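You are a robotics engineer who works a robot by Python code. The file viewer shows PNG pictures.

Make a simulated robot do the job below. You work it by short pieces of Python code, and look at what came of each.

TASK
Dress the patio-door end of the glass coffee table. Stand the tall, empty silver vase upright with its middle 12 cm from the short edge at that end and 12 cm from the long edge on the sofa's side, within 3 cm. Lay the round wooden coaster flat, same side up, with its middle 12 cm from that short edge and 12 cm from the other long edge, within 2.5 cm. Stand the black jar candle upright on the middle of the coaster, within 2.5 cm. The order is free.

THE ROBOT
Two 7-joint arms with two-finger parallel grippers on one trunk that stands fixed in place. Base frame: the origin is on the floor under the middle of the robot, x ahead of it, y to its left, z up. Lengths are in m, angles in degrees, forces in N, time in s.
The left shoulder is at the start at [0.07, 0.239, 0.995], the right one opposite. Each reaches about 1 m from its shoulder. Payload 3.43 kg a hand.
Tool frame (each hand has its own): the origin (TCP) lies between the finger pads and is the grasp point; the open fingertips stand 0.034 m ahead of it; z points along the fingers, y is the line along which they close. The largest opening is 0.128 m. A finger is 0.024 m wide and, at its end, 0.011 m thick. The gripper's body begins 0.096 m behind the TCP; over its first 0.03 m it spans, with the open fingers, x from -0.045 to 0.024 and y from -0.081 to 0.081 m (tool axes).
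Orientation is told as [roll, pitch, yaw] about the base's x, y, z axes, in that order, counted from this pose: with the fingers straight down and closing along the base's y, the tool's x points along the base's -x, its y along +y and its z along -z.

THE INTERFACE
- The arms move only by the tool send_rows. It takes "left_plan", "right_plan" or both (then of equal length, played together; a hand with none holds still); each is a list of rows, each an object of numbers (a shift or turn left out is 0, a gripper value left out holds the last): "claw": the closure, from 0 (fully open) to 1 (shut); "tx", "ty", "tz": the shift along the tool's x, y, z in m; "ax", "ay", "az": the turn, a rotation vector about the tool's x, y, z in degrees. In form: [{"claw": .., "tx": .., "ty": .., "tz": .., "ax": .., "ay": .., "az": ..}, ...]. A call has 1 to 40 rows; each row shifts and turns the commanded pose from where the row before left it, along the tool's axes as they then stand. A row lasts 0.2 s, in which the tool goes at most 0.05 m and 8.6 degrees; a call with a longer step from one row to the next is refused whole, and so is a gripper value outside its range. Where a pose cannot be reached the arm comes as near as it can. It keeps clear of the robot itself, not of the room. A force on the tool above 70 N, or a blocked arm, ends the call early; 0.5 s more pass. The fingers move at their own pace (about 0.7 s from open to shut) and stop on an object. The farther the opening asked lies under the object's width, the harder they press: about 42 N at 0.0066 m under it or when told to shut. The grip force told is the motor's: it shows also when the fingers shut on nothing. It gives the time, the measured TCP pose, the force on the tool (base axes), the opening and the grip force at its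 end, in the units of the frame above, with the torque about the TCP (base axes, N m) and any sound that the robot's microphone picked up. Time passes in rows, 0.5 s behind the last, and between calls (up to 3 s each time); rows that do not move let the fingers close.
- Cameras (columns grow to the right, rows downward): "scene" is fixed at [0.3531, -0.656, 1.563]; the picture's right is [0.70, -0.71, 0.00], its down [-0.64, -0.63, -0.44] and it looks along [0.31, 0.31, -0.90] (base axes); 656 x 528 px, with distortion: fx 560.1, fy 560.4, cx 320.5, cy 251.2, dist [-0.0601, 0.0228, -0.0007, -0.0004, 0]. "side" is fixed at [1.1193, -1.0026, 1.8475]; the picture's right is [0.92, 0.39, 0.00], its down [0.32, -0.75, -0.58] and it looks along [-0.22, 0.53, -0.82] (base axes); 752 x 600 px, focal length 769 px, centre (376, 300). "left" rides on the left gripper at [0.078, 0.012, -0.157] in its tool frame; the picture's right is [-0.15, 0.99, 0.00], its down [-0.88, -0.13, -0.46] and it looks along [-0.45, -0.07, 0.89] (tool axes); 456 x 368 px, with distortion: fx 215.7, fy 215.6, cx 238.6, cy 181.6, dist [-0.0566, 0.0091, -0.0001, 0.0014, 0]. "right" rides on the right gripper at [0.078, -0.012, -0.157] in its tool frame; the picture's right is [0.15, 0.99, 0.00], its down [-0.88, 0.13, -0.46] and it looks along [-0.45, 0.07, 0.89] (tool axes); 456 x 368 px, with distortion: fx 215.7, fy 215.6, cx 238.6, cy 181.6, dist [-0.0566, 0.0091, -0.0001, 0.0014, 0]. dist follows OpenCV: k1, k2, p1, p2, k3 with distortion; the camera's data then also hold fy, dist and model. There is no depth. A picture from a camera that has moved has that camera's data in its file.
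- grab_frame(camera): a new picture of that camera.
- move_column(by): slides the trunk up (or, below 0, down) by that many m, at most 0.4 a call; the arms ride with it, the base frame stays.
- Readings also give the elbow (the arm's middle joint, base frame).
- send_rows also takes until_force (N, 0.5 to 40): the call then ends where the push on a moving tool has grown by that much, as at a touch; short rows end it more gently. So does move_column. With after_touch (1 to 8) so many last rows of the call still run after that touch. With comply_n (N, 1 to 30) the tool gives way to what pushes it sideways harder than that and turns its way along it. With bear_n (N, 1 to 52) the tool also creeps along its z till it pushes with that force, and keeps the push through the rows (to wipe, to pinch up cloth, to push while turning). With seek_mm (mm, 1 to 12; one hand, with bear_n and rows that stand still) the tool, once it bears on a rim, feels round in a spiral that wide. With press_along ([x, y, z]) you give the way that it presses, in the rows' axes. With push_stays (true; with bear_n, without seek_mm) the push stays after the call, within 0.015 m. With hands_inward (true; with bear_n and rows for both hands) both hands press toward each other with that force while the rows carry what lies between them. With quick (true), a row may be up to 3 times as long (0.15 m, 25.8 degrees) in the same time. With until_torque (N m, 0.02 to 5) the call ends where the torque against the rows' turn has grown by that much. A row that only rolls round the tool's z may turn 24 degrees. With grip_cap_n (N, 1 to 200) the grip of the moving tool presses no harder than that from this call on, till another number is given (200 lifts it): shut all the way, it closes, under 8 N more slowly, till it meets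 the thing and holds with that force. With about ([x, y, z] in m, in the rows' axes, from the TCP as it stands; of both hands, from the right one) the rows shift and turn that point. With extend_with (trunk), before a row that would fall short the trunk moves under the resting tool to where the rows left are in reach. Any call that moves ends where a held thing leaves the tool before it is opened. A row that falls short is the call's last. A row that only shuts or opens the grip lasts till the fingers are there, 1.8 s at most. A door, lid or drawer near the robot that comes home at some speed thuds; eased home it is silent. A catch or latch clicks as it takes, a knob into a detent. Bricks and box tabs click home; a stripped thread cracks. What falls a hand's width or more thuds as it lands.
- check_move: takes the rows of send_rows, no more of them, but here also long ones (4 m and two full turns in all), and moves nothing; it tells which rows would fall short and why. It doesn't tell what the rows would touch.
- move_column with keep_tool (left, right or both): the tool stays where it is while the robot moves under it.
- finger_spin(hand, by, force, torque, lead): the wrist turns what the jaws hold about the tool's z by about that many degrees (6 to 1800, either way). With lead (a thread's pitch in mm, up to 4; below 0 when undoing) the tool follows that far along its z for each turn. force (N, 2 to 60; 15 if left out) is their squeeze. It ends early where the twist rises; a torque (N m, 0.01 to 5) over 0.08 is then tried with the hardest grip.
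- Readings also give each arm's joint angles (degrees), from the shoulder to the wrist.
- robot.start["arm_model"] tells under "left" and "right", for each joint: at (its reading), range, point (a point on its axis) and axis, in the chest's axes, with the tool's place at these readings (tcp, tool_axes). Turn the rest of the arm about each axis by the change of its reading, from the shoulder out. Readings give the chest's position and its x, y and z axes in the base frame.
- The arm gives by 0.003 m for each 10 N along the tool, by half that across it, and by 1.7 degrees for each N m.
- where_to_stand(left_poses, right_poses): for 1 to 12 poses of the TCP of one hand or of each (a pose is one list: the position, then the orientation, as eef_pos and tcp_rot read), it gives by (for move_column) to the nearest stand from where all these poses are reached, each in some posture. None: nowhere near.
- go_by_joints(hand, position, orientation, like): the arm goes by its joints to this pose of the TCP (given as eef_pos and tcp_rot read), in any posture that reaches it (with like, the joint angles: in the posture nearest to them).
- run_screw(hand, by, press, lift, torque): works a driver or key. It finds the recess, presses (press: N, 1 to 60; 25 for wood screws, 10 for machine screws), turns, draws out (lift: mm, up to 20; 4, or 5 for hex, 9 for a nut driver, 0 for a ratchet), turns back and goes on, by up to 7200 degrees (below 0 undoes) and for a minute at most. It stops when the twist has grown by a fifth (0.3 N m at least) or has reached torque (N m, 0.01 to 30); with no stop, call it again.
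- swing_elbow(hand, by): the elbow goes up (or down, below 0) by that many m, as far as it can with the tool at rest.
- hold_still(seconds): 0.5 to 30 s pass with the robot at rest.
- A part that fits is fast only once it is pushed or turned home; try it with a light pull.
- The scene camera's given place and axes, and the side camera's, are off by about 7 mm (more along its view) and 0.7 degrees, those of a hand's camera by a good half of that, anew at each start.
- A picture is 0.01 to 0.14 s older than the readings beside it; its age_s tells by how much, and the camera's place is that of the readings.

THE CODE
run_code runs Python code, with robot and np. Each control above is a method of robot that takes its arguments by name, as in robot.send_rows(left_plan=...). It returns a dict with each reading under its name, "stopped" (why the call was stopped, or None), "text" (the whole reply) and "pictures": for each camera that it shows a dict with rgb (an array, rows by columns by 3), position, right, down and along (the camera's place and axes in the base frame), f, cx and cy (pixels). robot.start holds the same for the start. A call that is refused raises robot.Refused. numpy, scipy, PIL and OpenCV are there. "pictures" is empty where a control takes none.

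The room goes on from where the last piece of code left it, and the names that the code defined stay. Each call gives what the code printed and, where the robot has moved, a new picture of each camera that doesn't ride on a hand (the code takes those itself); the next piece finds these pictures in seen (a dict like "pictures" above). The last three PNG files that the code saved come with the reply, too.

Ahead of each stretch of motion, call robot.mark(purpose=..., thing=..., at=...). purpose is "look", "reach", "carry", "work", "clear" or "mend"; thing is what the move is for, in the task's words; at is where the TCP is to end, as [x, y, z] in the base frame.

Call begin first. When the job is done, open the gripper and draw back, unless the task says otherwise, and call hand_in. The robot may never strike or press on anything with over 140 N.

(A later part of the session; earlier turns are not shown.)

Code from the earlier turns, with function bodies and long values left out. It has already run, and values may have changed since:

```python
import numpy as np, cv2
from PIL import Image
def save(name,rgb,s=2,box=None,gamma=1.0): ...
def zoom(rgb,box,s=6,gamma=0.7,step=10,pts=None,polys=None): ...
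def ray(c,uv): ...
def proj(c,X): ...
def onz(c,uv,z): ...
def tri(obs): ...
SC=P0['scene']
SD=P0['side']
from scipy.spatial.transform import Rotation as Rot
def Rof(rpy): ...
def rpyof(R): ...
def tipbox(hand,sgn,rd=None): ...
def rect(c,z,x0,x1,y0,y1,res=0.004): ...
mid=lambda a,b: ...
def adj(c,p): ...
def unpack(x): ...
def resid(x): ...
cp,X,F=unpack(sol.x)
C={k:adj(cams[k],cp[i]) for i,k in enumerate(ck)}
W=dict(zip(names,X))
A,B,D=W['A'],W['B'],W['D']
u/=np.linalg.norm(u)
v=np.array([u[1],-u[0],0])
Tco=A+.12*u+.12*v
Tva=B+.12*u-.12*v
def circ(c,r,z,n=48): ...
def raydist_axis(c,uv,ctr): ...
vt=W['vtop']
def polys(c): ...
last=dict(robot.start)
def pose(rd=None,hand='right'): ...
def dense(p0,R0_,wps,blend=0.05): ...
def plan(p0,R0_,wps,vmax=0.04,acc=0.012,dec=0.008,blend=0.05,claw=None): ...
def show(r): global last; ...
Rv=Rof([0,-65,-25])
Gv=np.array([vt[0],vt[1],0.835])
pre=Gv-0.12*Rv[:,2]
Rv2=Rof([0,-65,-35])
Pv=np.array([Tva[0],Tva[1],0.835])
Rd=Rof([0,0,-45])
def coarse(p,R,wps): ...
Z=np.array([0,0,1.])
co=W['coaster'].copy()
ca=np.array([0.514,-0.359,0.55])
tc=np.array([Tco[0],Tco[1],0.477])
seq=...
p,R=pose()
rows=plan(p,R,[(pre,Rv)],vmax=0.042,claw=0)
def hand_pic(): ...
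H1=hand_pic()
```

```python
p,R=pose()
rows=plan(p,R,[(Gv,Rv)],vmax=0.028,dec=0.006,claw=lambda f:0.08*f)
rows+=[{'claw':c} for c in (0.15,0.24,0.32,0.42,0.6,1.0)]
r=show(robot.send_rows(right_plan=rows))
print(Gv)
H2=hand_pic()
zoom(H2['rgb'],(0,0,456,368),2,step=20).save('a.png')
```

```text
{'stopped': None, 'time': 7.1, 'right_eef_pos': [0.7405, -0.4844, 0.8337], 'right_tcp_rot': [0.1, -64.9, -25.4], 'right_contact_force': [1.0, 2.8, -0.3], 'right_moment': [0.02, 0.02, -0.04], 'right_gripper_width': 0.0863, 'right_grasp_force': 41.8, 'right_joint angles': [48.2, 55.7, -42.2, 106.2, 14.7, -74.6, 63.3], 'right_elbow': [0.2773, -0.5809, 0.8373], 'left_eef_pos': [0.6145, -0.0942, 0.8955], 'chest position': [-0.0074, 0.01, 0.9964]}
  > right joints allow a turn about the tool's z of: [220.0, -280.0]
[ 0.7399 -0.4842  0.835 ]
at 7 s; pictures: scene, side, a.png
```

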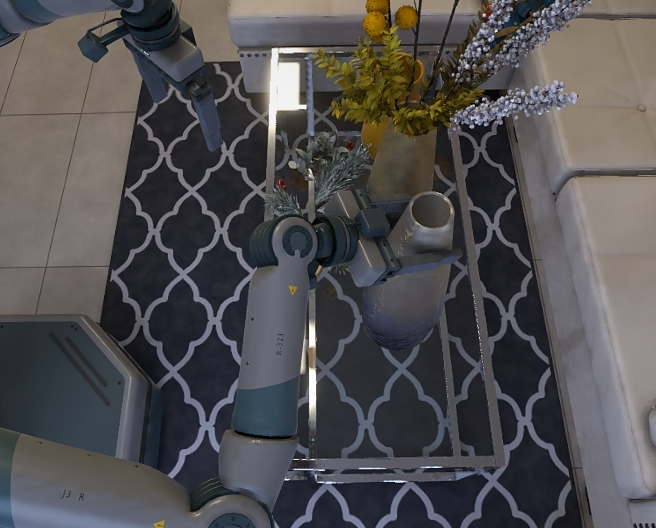

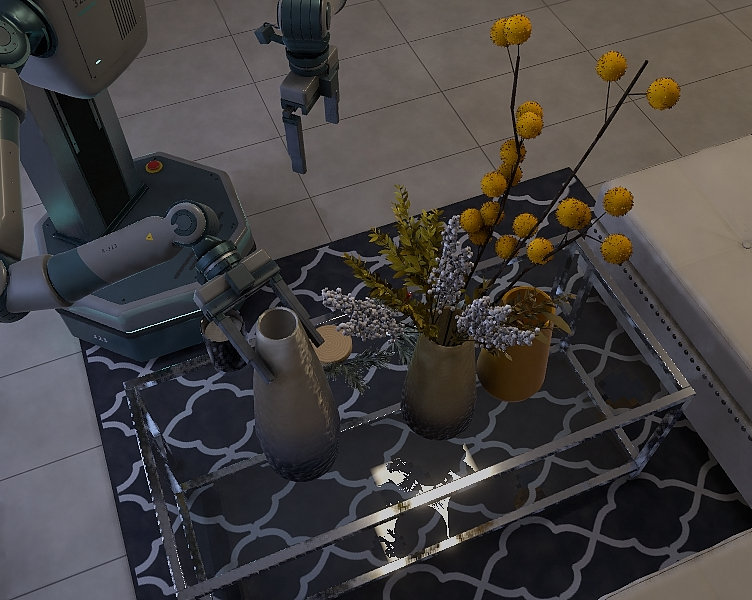

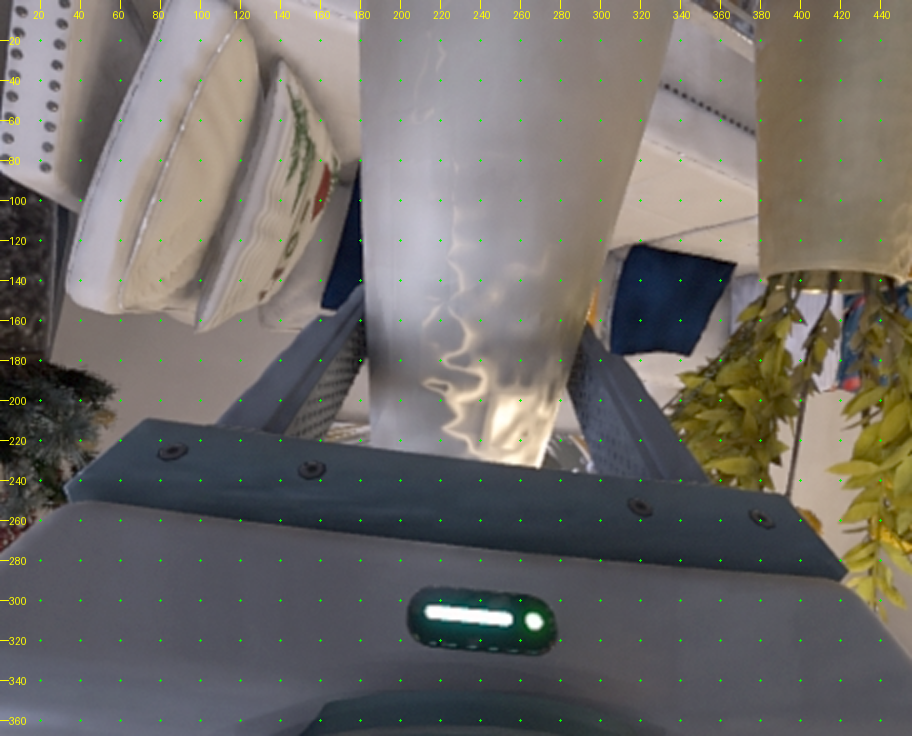

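```python
robot.mark(purpose='carry',thing='tall silver vase',at=[float(x) for x in Pv])
p,R=pose(); pg,Rg=p.copy(),R.copy()
rows=plan(p,R,[(p+0.035*Z,R)],vmax=0.012,acc=0.004,dec=0.005)
r=show(robot.send_rows(right_plan=rows))
H3=hand_pic()
Image.fromarray(np.hstack([np.array(zoom(h_['rgb'],(100,0,400,260),3,step=20)) for h_ in (H2,H3)])).save('a.png')
```

```text
{'stopped': None, 'time': 9.4, 'right_eef_pos': [0.7418, -0.4871, 0.8653], 'right_tcp_rot': [-0.3, -64.9, -25.1], 'right_contact_force': [-0.7, -0.4, -18.3], 'right_moment': [0.04, -0.03, 0.04], 'right_gripper_width': 0.0863, 'right_grasp_force': 41.5, 'right_joint angles': [51.6, 56.1, -41.8, 107.0, 17.4, -77.1, 61.1], 'right_elbow': [0.2861, -0.5862, 0.8548], 'left_eef_pos': [0.6162, -0.096, 0.8943], 'chest position': [-0.0068, 0.0093, 0.9967]}
  > right joints allow a turn about the tool's z of: [220.0, -280.0]
at 9 s; pictures: scene, side, a.png
```

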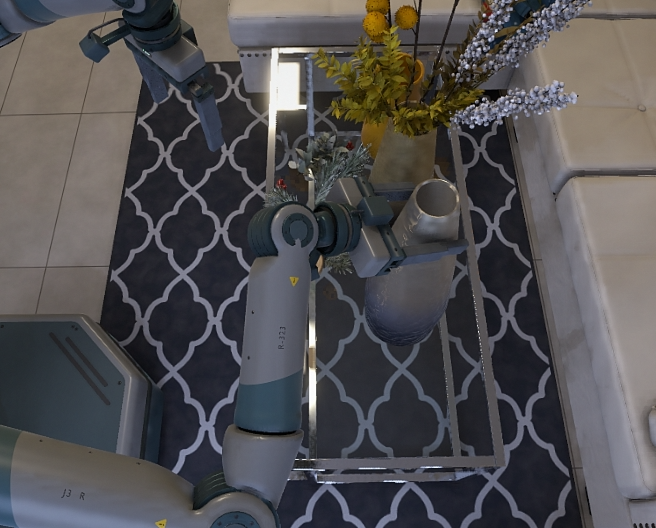

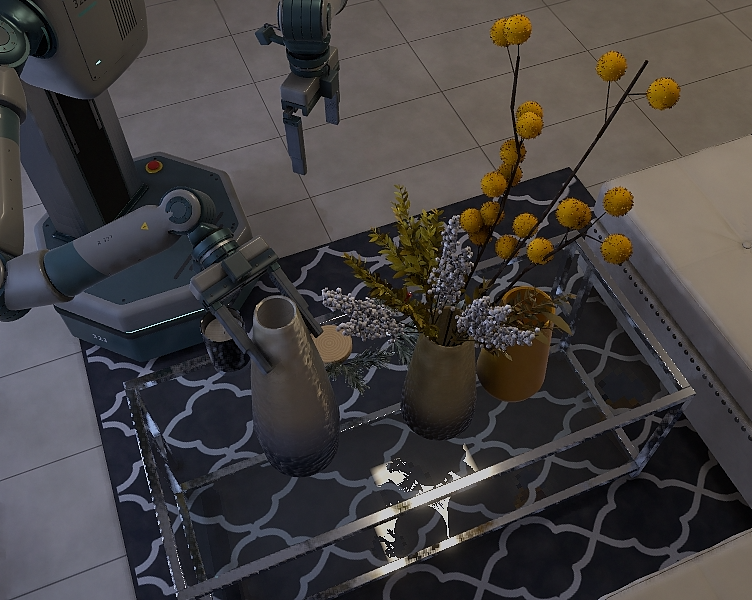

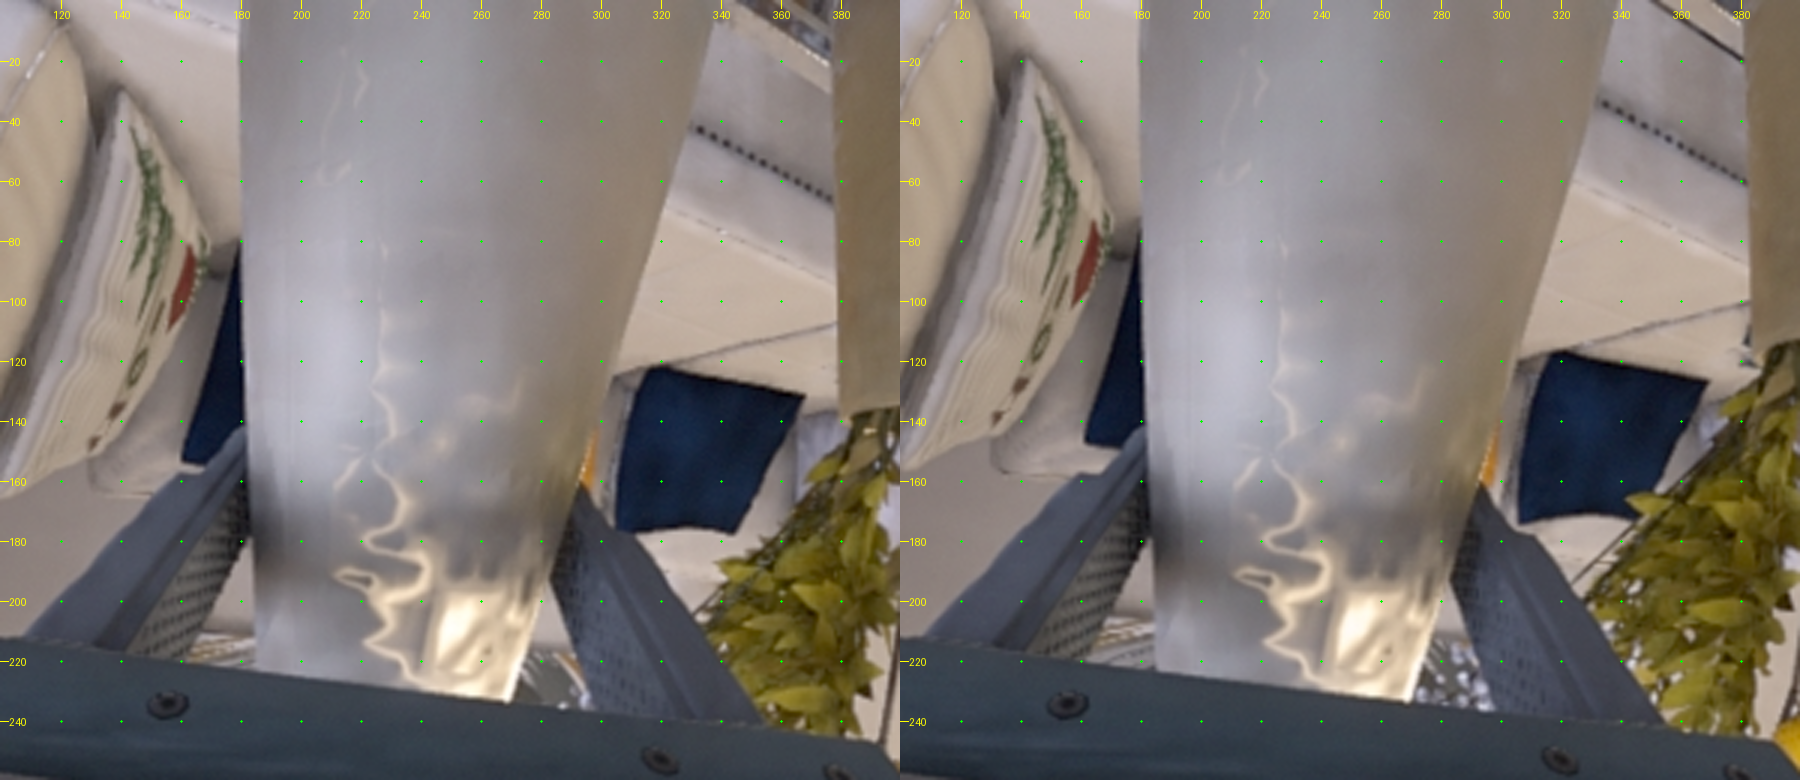

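```python
p,R=pose()
Rn=Rot.from_euler('z',-10,degrees=True).as_matrix()@Rg
tgt=np.array([Tva[0],Tva[1],pg[2]])+np.r_[(pg-vt)[:2],0]
rows=plan(p,R,[(tgt+0.030*Z,Rn),(tgt+0.007*Z,Rn)],vmax=0.022,acc=0.004,dec=0.003,blend=0.02)
print(len(rows))
r=show(robot.send_rows(right_plan=rows))
if r['stopped'] is None and r['right_contact_force'][2]<-14:
    p,R=pose(); d=R.T@np.array([0,0,-0.0016])
    r=show(robot.send_rows(right_plan=[dict(tx=float(d[0]),ty=float(d[1]),tz=float(d[2]))]*10,until_force=12))
```

```text
16
{'stopped': None, 'time': 13.0, 'right_eef_pos': [0.6676, -0.6579, 0.8422], 'right_tcp_rot': [0.0, -64.8, -35.1], 'right_contact_force': [-0.3, 0.0, -18.2], 'right_moment': [0.01, -0.05, 0.02], 'right_gripper_width': 0.0863, 'right_grasp_force': 41.6, 'right_joint angles': [38.9, 73.7, -36.4, 103.6, 21.1, -64.8, 68.8], 'right_elbow': [0.1784, -0.6441, 0.8991], 'left_eef_pos': [0.6161, -0.0961, 0.8942], 'chest position': [-0.0071, 0.0083, 0.994]}
  > right joints allow a turn about the tool's z of: [330.0, -250.0]
{'stopped': "stopped in row 10 (right hand): the force on the tool changed by as much as was asked; the commanded pose now lies on the row's line, as far along as the tool got", 'time': 15.6, 'right_eef_pos': [0.6641, -0.6582, 0.8339], 'right_tcp_rot': [0.0, -64.8, -35.0], 'right_contact_force': [0.4, -1.2, -9.0], 'right_moment': [-0.13, -0.1, -0.05], 'right_gripper_width': 0.0863, 'right_grasp_force': 41.8, 'right_joint angles': [37.8, 73.7, -36.9, 103.5, 20.0, -64.0, 70.1], 'right_elbow': [0.1767, -0.6438, 0.9008], 'left_eef_pos': [0.6159, -0.0961, 0.894], 'chest position': [-0.0072, 0.0095, 0.997]}
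  > right joints allow a turn about the tool's z of: [330.0, -250.0]
  > stopped in row 10 (right hand): the force on the tool changed by as much as was asked; the commanded pose now lies on the row's line, as far along as the tool got
at 16 s; pictures: scene, side
```

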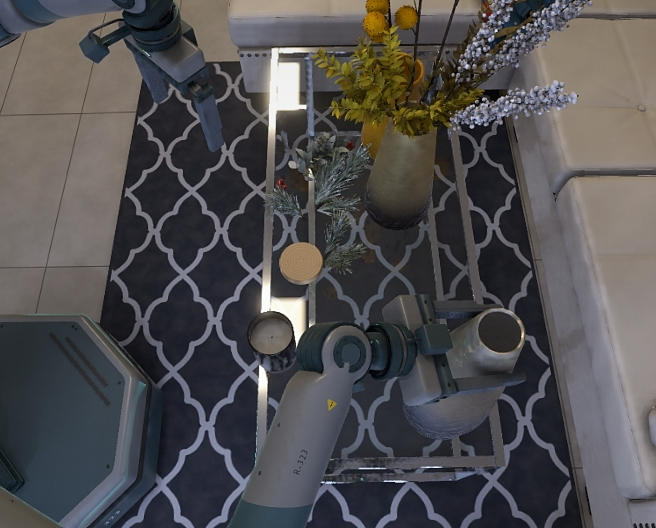

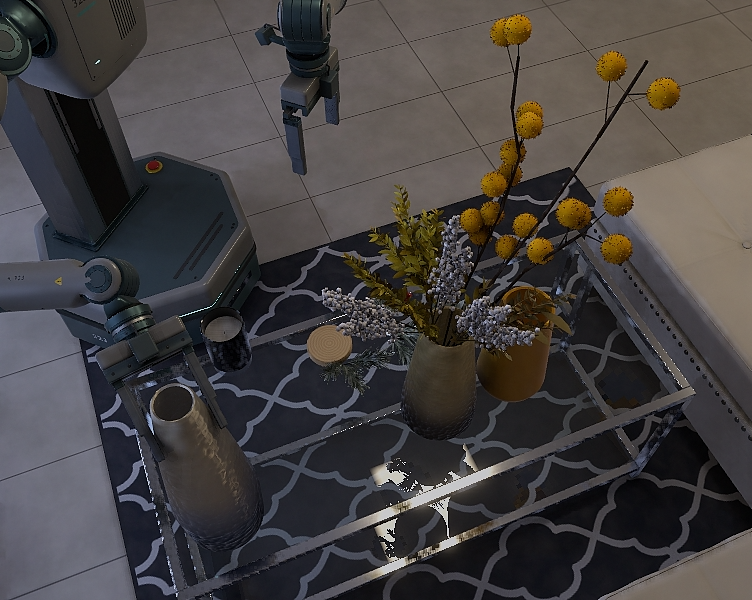

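```python
p,R=pose()
back=p-0.125*R[:,2]
robot.mark(purpose='clear',thing='tall silver vase',at=[float(x) for x in back])
d=R.T@np.array([0,0,-0.001])
rows=[dict(tx=float(d[0]),ty=float(d[1]),tz=float(d[2]),claw=0.36),dict(claw=0.30),dict(claw=0.2),dict(claw=0.05),dict(claw=0.0)]
rows+=plan(p,R,[(back,R)],vmax=0.035,acc=0.008,dec=0.015,claw=0)
r=show(robot.send_rows(right_plan=rows))
if r['stopped'] is None:
    co=np.array([W['coaster'][0],W['coaster'][1],0.476])
    robot.mark(purpose='reach',thing='round wooden coaster',at=[float(x) for x in co])
    p,R=pose()
    rows=plan(p,R,[(np.array([0.675,-0.30,0.64]),Rof([0,-6,-44])),(co+0.075*Z,Rd)],vmax=0.042,blend=0.07,claw=0.0)
    ck_=robot.check_move(right_plan=rows)['text'];print(len(rows),ck_)
    if ck_.startswith('every row'):
        r=show(robot.send_rows(right_plan=rows))
        H4=hand_pic()
        zoom(H4['rgb'],(100,20,380,260),4,step=10,polys=[proj(H4,l) for l in [circ(co,.047,.4587),circ(co,.047,.439)]]).save('a.png')
```

```text
{'stopped': None, 'time': 20.3, 'right_eef_pos': [0.5736, -0.5924, 0.8844], 'right_tcp_rot': [0.0, -65.0, -35.1], 'right_contact_force': [0.3, 1.3, 0.8], 'right_moment': [-0.01, 0.0, 0.02], 'right_gripper_width': 0.1282, 'right_grasp_force': 0.0, 'right_joint angles': [33.9, 84.5, -34.0, 125.7, 23.6, -76.5, 80.5], 'right_elbow': [0.125, -0.666, 0.96], 'left_eef_pos': [0.6139, -0.0935, 0.8953], 'chest position': [-0.01, 0.0103, 0.9975]}
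  > right joints allow a turn about the tool's z of: [340.0, -250.0]
17 every row is in reach
{'stopped': None, 'time': 24.2, 'right_eef_pos': [0.6886, -0.2532, 0.552], 'right_tcp_rot': [0.2, 0.1, -44.9], 'right_contact_force': [-1.1, 0.2, 0.1], 'right_moment': [-0.01, -0.02, -0.01], 'right_gripper_width': 0.1282, 'right_grasp_force': 0.0, 'right_joint angles': [51.3, 26.8, -49.6, 71.4, 52.3, -95.5, 75.2], 'right_elbow': [0.3892, -0.4094, 0.7659], 'left_eef_pos': [0.6137, -0.0934, 0.8949], 'chest position': [-0.0079, 0.0103, 0.9966]}
  > right joints allow a turn about the tool's z of: [150.0, -260.0]
at 24 s; pictures: scene, side, a.png
```

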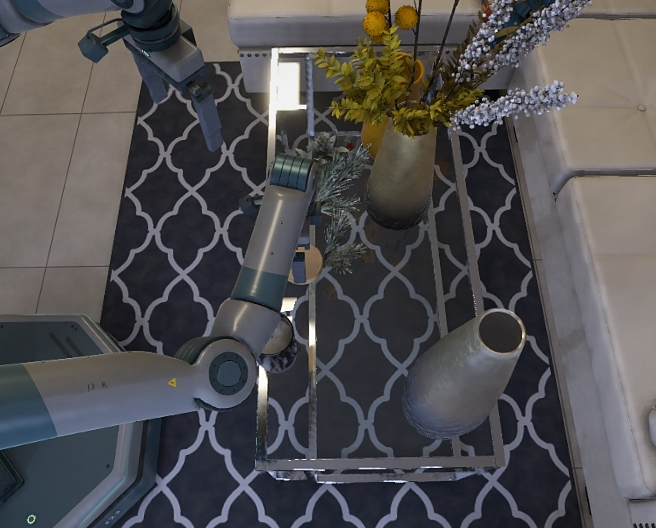

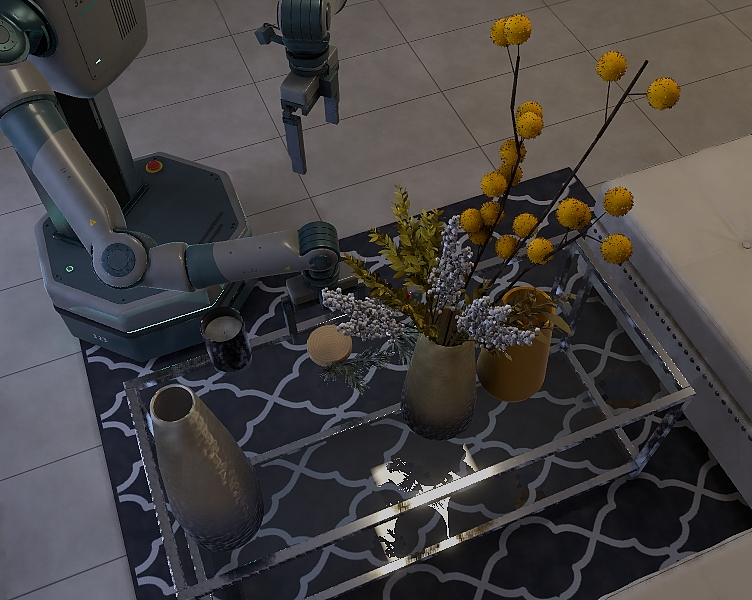

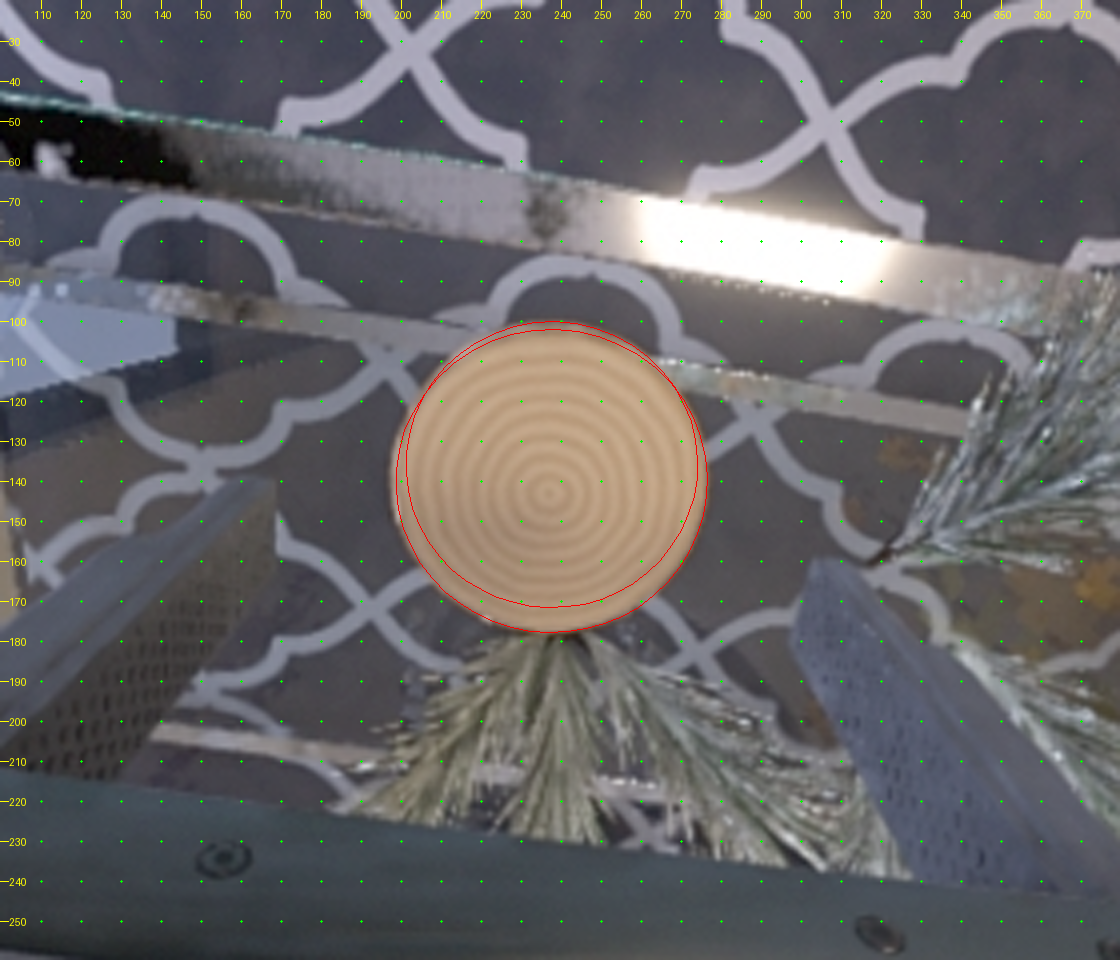

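```python
print('vase top now',tri([(C['SC'],np.array((501.5,331))),(C['SD'],np.array((171.5,402.5)))]))
co=np.array([W['coaster'][0],W['coaster'][1],0.4775])-0.0005*u
p,R=pose()
rows=plan(p,R,[(co,Rd)],vmax=0.022,acc=0.008,dec=0.004,claw=lambda f:0.07*f)
rows+=[{'claw':c} for c in (0.14,0.22,0.30,0.45)]+[{'claw':0.6}]
r=show(robot.send_rows(right_plan=rows))
H5=hand_pic()
zoom(H5['rgb'],(100,40,380,260),4,step=10,polys=[proj(H5,l) for l in [circ(co,.047,.4587)]]).save('a.png')
```

```text
vase top now (array([ 0.6644, -0.6595,  0.8951]), [array([0.1, 0.3]), array([ 0.2, -0.2])])
{'stopped': None, 'time': 27.7, 'right_eef_pos': [0.6901, -0.2502, 0.4763], 'right_tcp_rot': [-0.2, 0.0, -45.1], 'right_contact_force': [0.7, 0.3, -0.2], 'right_moment': [0.04, 0.02, 0.04], 'right_gripper_width': 0.0945, 'right_grasp_force': 41.6, 'right_joint angles': [48.8, 23.7, -52.2, 62.1, 50.0, -86.9, 72.0], 'right_elbow': [0.3882, -0.3889, 0.7437], 'left_eef_pos': [0.6138, -0.0933, 0.8949], 'chest position': [-0.0074, 0.011, 0.996]}
  > right joints allow a turn about the tool's z of: [150.0, -250.0]
at 28 s; pictures: scene, side, a.png
```

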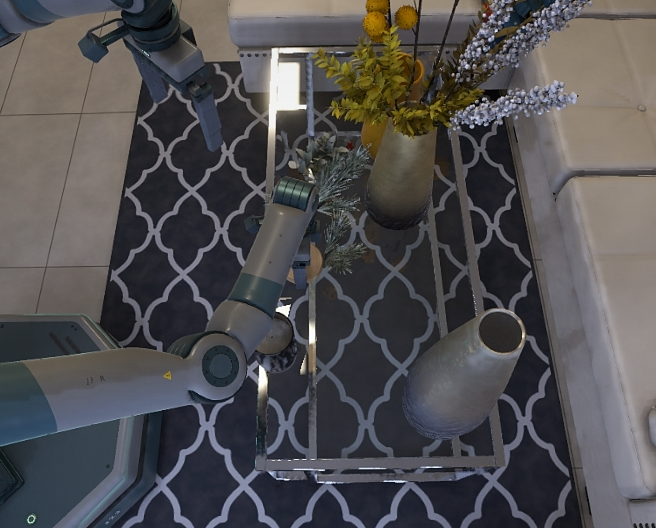

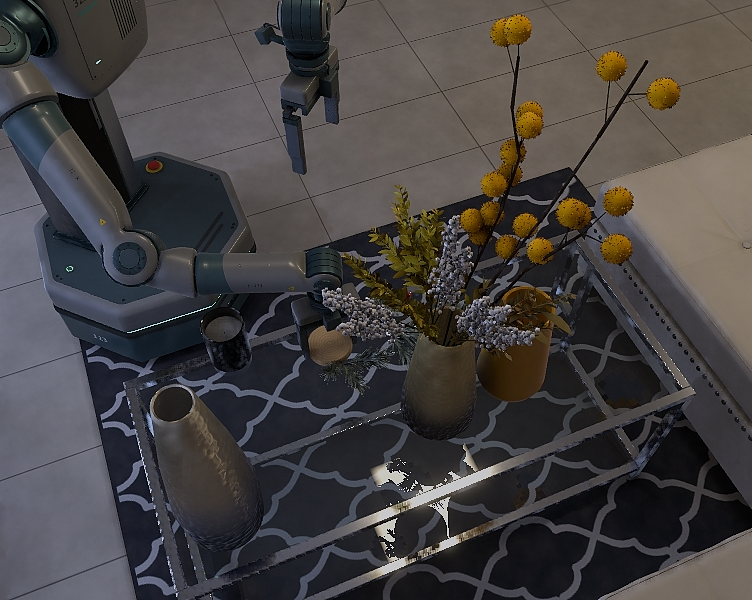

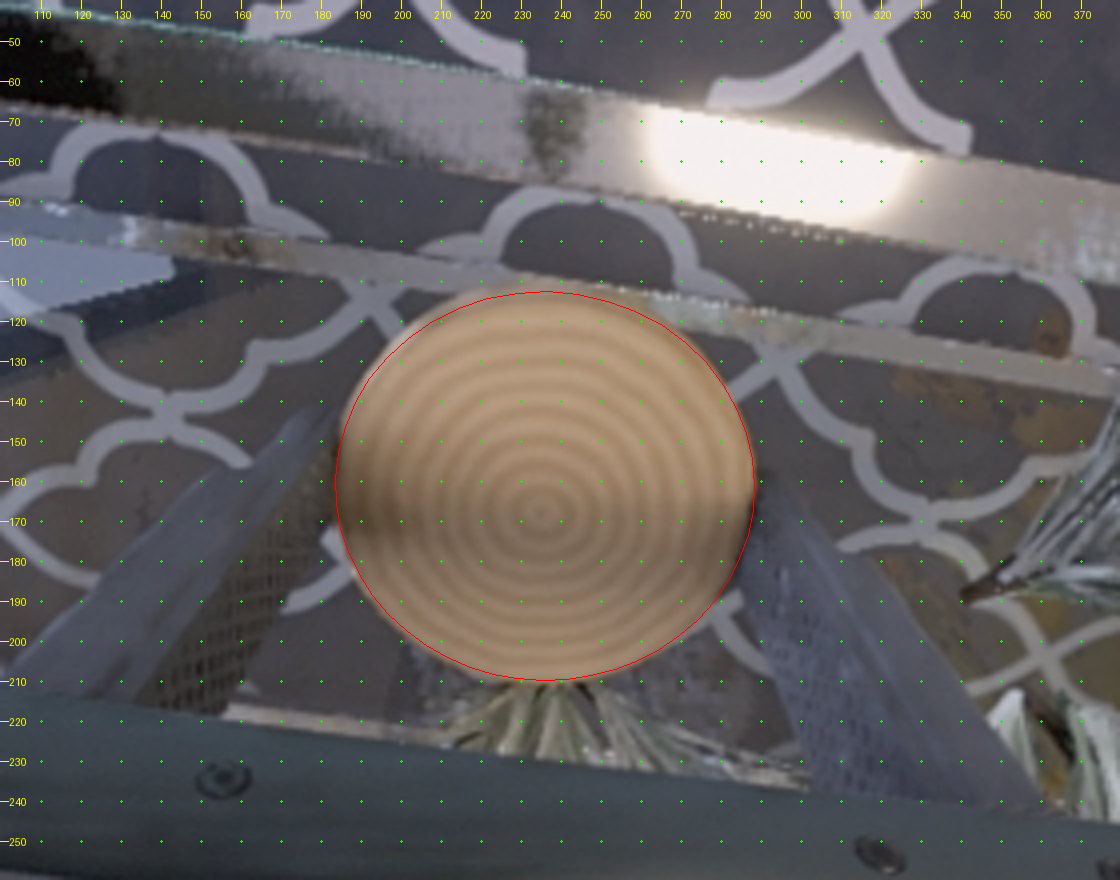

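```python
p,R=pose(); pc,Rc=p.copy(),R.copy()
def tab(a,b,z): q=A+a*u+b*v; q[2]=z; return q
tgt=np.array([Tco[0],Tco[1],pc[2]])+np.r_[(pc-W['coaster'])[:2],0]
robot.mark(purpose='carry',thing='round wooden coaster',at=[float(x) for x in tgt])
rows=plan(p,R,[(p+0.06*Z,R),(tab(.28,.155,pc[2]+.06),R),(tab(.17,.15,pc[2]+.05),R),(tgt+.035*Z,R),(tgt+.005*Z,R)],vmax=0.034,acc=0.007,dec=0.004,blend=0.028)
print(len(rows),robot.check_move(right_plan=rows)['text'])
r=show(robot.send_rows(right_plan=rows))
if r['stopped'] is None:
    r=show(robot.send_rows(right_plan=[dict(tz=0.0015)]*7,until_force=3))
    H6=hand_pic()
    tcx=np.array([Tco[0],Tco[1],0])
    zoom(H6['rgb'],(0,0,456,260),3,step=20,polys=[proj(H6,l) for l in [circ(Tco,.047,.4587),np.linspace(A,A+.4*u,20),np.linspace(A,A+.2*v,20),circ((0.514,-0.359),.042,.577)]]).save('a.png')
```

```text
19 every row is in reach
{'stopped': None, 'time': 31.9, 'right_eef_pos': [0.4997, -0.4922, 0.4823], 'right_tcp_rot': [-0.2, 0.2, -45.1], 'right_contact_force': [0.4, -0.3, -0.6], 'right_moment': [0.01, 0.03, 0.02], 'right_gripper_width': 0.0945, 'right_grasp_force': 41.4, 'right_joint angles': [25.1, 59.2, -42.4, 91.5, 62.2, -79.1, 66.9], 'right_elbow': [0.1955, -0.5947, 0.7943], 'left_eef_pos': [0.6138, -0.0933, 0.8948], 'chest position': [-0.0082, 0.0101, 0.9974]}
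  > right joints allow a turn about the tool's z of: [210.0, -240.0]
{'stopped': "stopped in row 6 (right hand): the force on the tool changed by as much as was asked; the commanded pose now lies on the row's line, as far along as the tool got", 'time': 33.6, 'right_eef_pos': [0.4982, -0.4936, 0.4778], 'right_tcp_rot': [-0.3, 0.1, -45.0], 'right_contact_force': [0.4, 0.5, -0.4], 'right_moment': [-0.03, -0.02, 0.01], 'right_gripper_width': 0.0945, 'right_grasp_force': 41.8, 'right_joint angles': [24.9, 58.8, -42.5, 90.8, 61.9, -78.6, 66.6], 'right_elbow': [0.1929, -0.5934, 0.7842], 'left_eef_pos': [0.6142, -0.0937, 0.8956], 'chest position': [-0.0083, 0.0101, 0.9974]}
  > right joints allow a turn about the tool's z of: [210.0, -240.0]
  > stopped in row 6 (right hand): the force on the tool changed by as much as was asked; the commanded pose now lies on the row's line, as far along as the tool got
at 34 s; pictures: scene, side, a.png
```

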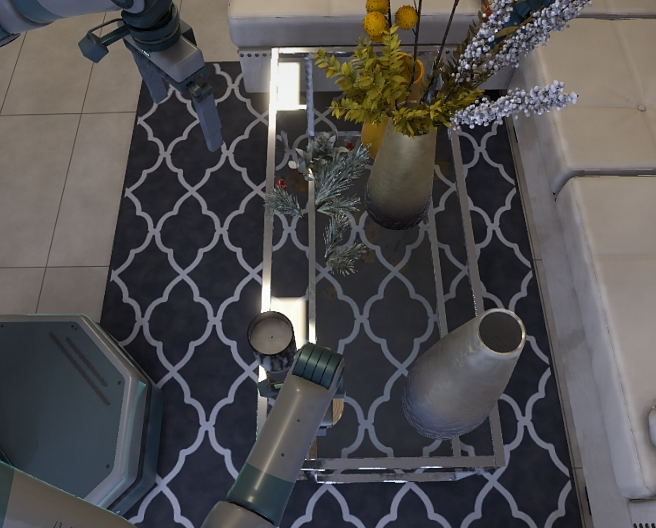

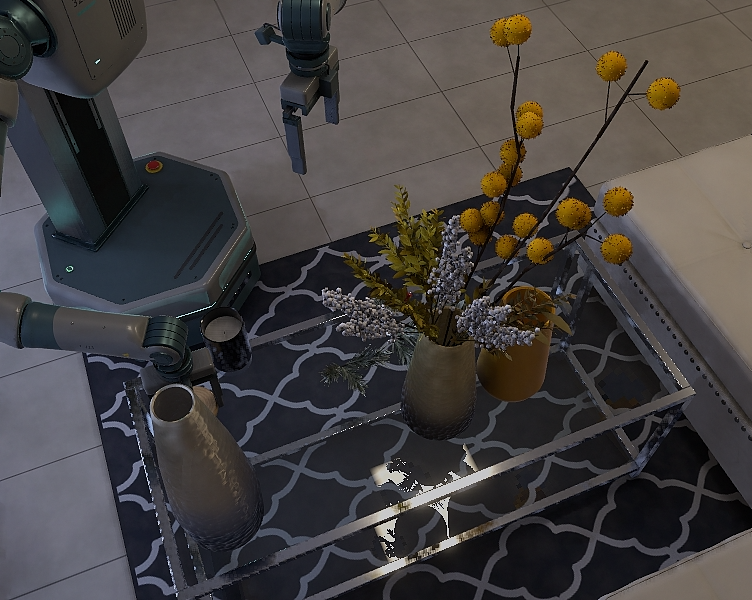

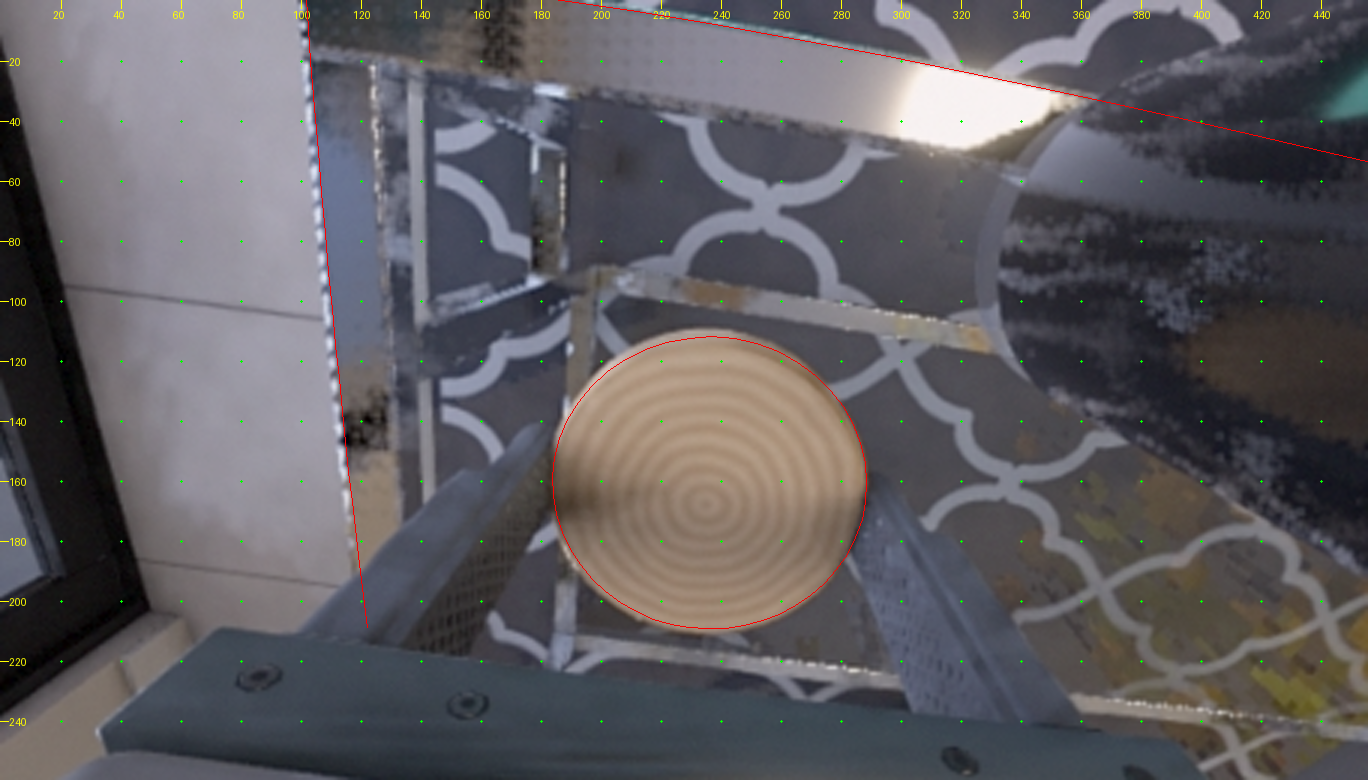

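```python
ca=np.array([0.514,-0.359,0.545])
print('candle base check, nearest side px',proj(H6,np.array([ca[0],ca[1],0.44])-0.041*u))
coast=onz(H6,(234.7,167.7),0.4595); print('coaster centre',coast,(coast-A)@u,(coast-A)@v)
p,R=pose()
robot.mark(purpose='clear',thing='round wooden coaster',at=[float(x) for x in p+0.045*Z])
cu,cv_=(ca-A)@u,(ca-A)@v; print(cu,cv_)
rows=[dict(claw=0.2),dict(claw=0.06),dict(claw=0.0)]
mv=plan(p,R,[(p+0.06*Z,Rd),(tab(cu,.125,.55),Rd),(ca,Rd)],vmax=0.028,acc=0.008,dec=0.004,blend=0.03,claw=0)
# clearance of the fingers to the candle along the way
q,Rq=p.copy(),R.copy();cl=[]
for w in mv:
    q=q+Rq@np.array([w['tx'],w['ty'],w['tz']]);Rq=Rq@Rot.from_rotvec(np.radians([w['ax'],w['ay'],w['az']])).as_matrix()
    l=Rq.T@(ca-q); cl.append((round(min(np.hypot(max(abs(l[0])-.012,0),max(abs(l[1]-s*.07)-.006,0)) for s in (1,-1))-.042,3),round(q[2]-.034,3),round((q-A)@u,3)))
print(cl)
```

```text
candle base check, nearest side px [327.0045  75.9984]
coaster centre [ 0.4997 -0.4952  0.4595] 0.11889852291023892 0.12165395981348356
0.22547823696702257 0.03565985570335289
[(np.float64(0.036), np.float64(0.448), np.float64(0.119)), (np.float64(0.036), np.float64(0.459), np.float64(0.119)), (np.float64(0.036), np.float64(0.478), np.float64(0.119)), (np.float64(0.034), np.float64(0.497), np.float64(0.126)), (np.float64(0.031), np.float64(0.507), np.float64(0.145)), (np.float64(0.033), np.float64(0.51), np.float64(0.171)), (np.float64(0.042), np.float64(0.513), np.float64(0.198)), (np.float64(0.048), np.float64(0.515), np.float64(0.217)), (np.float64(0.042), np.float64(0.515), np.float64(0.225)), (np.float64(0.031), np.float64(0.514), np.float64(0.225)), (np.float64(0.025), np.float64(0.513), np.float64(0.225)), (np.float64(0.022), np.float64(0.512), np.float64(0.225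)), (np.float64(0.022), np.float64(0.511), np.float64(0.225)), (np.float64(0.022), np.float64(0.511), np.float64(0.225)), (np.float64(0.022), np.float64(0.511), np.float64(0.225))]
at 34 s; pictures: none, as the robot has not moved
```

```python
r=show(robot.send_rows(right_plan=rows))
robot.mark(purpose='reach',thing='black jar candle',at=[float(x) for x in ca])
r=show(robot.send_rows(right_plan=mv))
H7=hand_pic()
zoom(H7['rgb'],(0,0,456,280),3,step=20,polys=[proj(H7,l) for l in [circ(coast,.047,.4587),circ(ca,.042,.577),circ(ca,.041,.44)]]).save('a.png')
```

```text
{'stopped': None, 'time': 34.9, 'right_eef_pos': [0.4985, -0.4934, 0.4777], 'right_tcp_rot': [-0.2, -0.1, -45.0], 'right_contact_force': [0.6, -0.3, 1.0], 'right_moment': [-0.02, 0.05, -0.04], 'right_gripper_width': 0.1281, 'right_grasp_force': 0.1, 'right_joint angles': [24.8, 58.8, -42.5, 91.0, 61.6, -78.5, 66.8], 'right_elbow': [0.1929, -0.5934, 0.7842], 'left_eef_pos': [0.6142, -0.0935, 0.8958], 'chest position': [-0.0083, 0.0101, 0.9974]}
  > right joints allow a turn about the tool's z of: [210.0, -240.0]
{'stopped': None, 'time': 38.3, 'right_eef_pos': [0.5157, -0.3588, 0.544], 'right_tcp_rot': [0.1, -0.2, -45.0], 'right_contact_force': [0.0, -1.2, 0.6], 'right_moment': [-0.01, -0.04, 0.02], 'right_gripper_width': 0.1281, 'right_grasp_force': 0.0, 'right_joint angles': [31.9, 50.8, -43.7, 105.5, 58.1, -94.1, 84.1], 'right_elbow': [0.2422, -0.556, 0.7602], 'left_eef_pos': [0.6141, -0.0936, 0.8958], 'chest position': [-0.0082, 0.0105, 0.9974]}
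  > right joints allow a turn about the tool's z of: [100.0, -270.0]
at 38 s; pictures: scene, side, a.png
```

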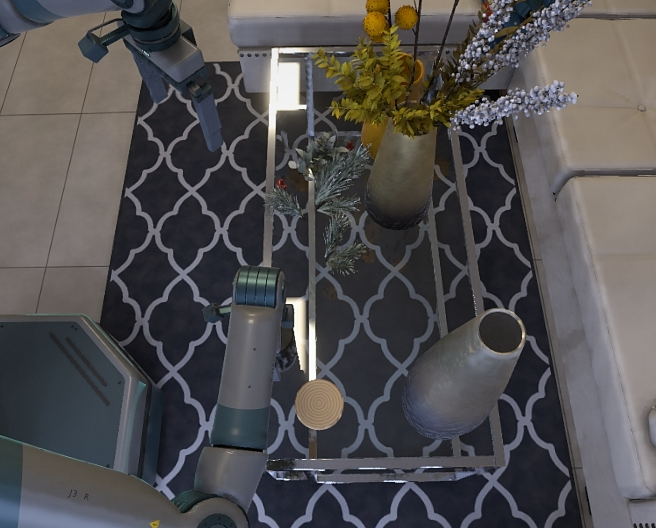

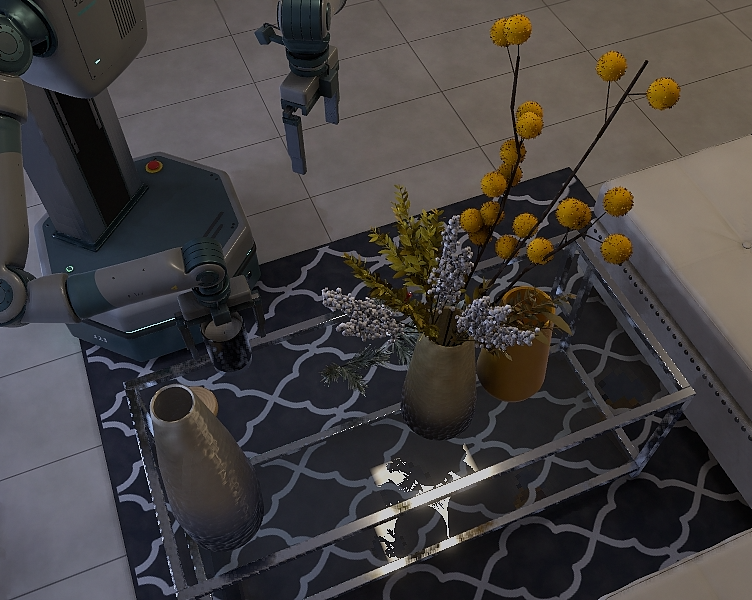

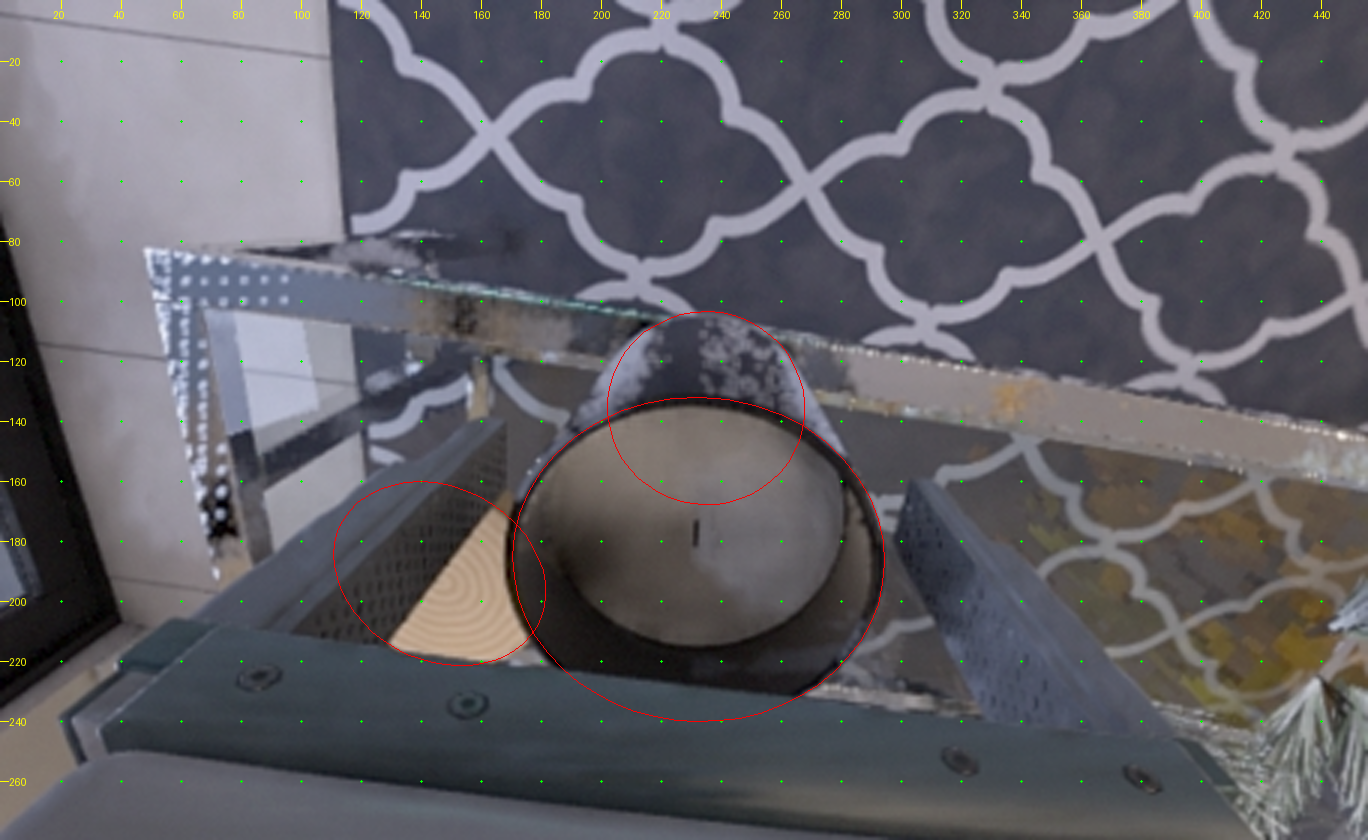

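```python
coast=onz(C['SC'],(319.8,403.8),0.4587); print('coaster (scene)',coast,(coast-A)@u,(coast-A)@v)
r=show(robot.send_rows(right_plan=[{'claw':c} for c in (0.12,0.22,0.30,0.37,0.6)],grip_cap_n=30))
if r['stopped'] is None and 0.075<r['right_gripper_width']<0.092 and r['right_grasp_force']>15:
    p,R=pose(); pk=p.copy()
    off=np.r_[(p-ca)[:2],0]; off=(off@v)*v
    tgt=np.array([0.4995,-0.4945,pk[2]+0.020])+off
    robot.mark(purpose='carry',thing='black jar candle',at=[float(x) for x in tgt])
    rows=plan(p,R,[(p+0.05*Z,R),(tgt+.03*Z,R),(tgt+.006*Z,R)],vmax=0.028,acc=0.006,dec=0.004,blend=0.025)
    r=show(robot.send_rows(right_plan=rows))
    if r['stopped'] is None:
        r=show(robot.send_rows(right_plan=[dict(tz=0.0015)]*9,until_force=4))
H8=hand_pic()
zoom(H8['rgb'],(0,0,456,280),3,step=20,polys=[proj(H8,l) for l in [circ(coast,.047,.4587),circ(coast,.042,.597)]]).save('a.png')
```

```text
coaster (scene) [ 0.5012 -0.4969  0.4587] 0.11876325163963716 0.12389918554203079
{'stopped': None, 'time': 41.0, 'right_eef_pos': [0.5154, -0.359, 0.5435], 'right_tcp_rot': [0.2, 0.1, -45.1], 'right_contact_force': [0.1, -0.5, -0.1], 'right_moment': [-0.08, 0.05, 0.0], 'right_gripper_width': 0.084, 'right_grasp_force': 24.9, 'right_joint angles': [31.8, 50.8, -43.6, 105.4, 58.3, -94.0, 84.0], 'right_elbow': [0.243, -0.5578, 0.7632], 'left_eef_pos': [0.6142, -0.0935, 0.8957], 'chest position': [-0.0081, 0.0105, 0.9974]}
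  > right joints allow a turn about the tool's z of: [100.0, -270.0]
{'stopped': None, 'time': 44.2, 'right_eef_pos': [0.5013, -0.4938, 0.5707], 'right_tcp_rot': [0.1, -0.1, -45.1], 'right_contact_force': [0.4, 0.0, -6.0], 'right_moment': [0.0, 0.0, 0.02], 'right_gripper_width': 0.084, 'right_grasp_force': 24.7, 'right_joint angles': [27.8, 64.0, -37.7, 99.9, 67.0, -87.2, 69.8], 'right_elbow': [0.1867, -0.6151, 0.8255], 'left_eef_pos': [0.6143, -0.0937, 0.8956], 'chest position': [-0.008, 0.0097, 0.9974]}
  > right joints allow a turn about the tool's z of: [120.0, -240.0]
{'stopped': "stopped in row 8 (right hand): the force on the tool changed by as much as was asked; the commanded pose now lies on the row's line, as far along as the tool got", 'time': 46.2, 'right_eef_pos': [0.4988, -0.4953, 0.5647], 'right_tcp_rot': [0.1, -0.1, -45.1], 'right_contact_force': [-0.7, -1.1, -2.5], 'right_moment': [-0.02, 0.02, 0.03], 'right_gripper_width': 0.084, 'right_grasp_force': 24.4, 'right_joint angles': [27.4, 63.7, -37.9, 99.2, 66.6, -86.5, 69.4], 'right_elbow': [0.1884, -0.6149, 0.8208], 'left_eef_pos': [0.6143, -0.0938, 0.8953], 'chest position': [-0.0081, 0.0098, 0.9974]}
  > right joints allow a turn about the tool's z of: [120.0, -240.0]
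  > stopped in row 8 (right hand): the force on the tool changed by as much as was asked; the commanded pose now lies on the row's line, as far along as the tool got
at 46 s; pictures: scene, side, a.png
```

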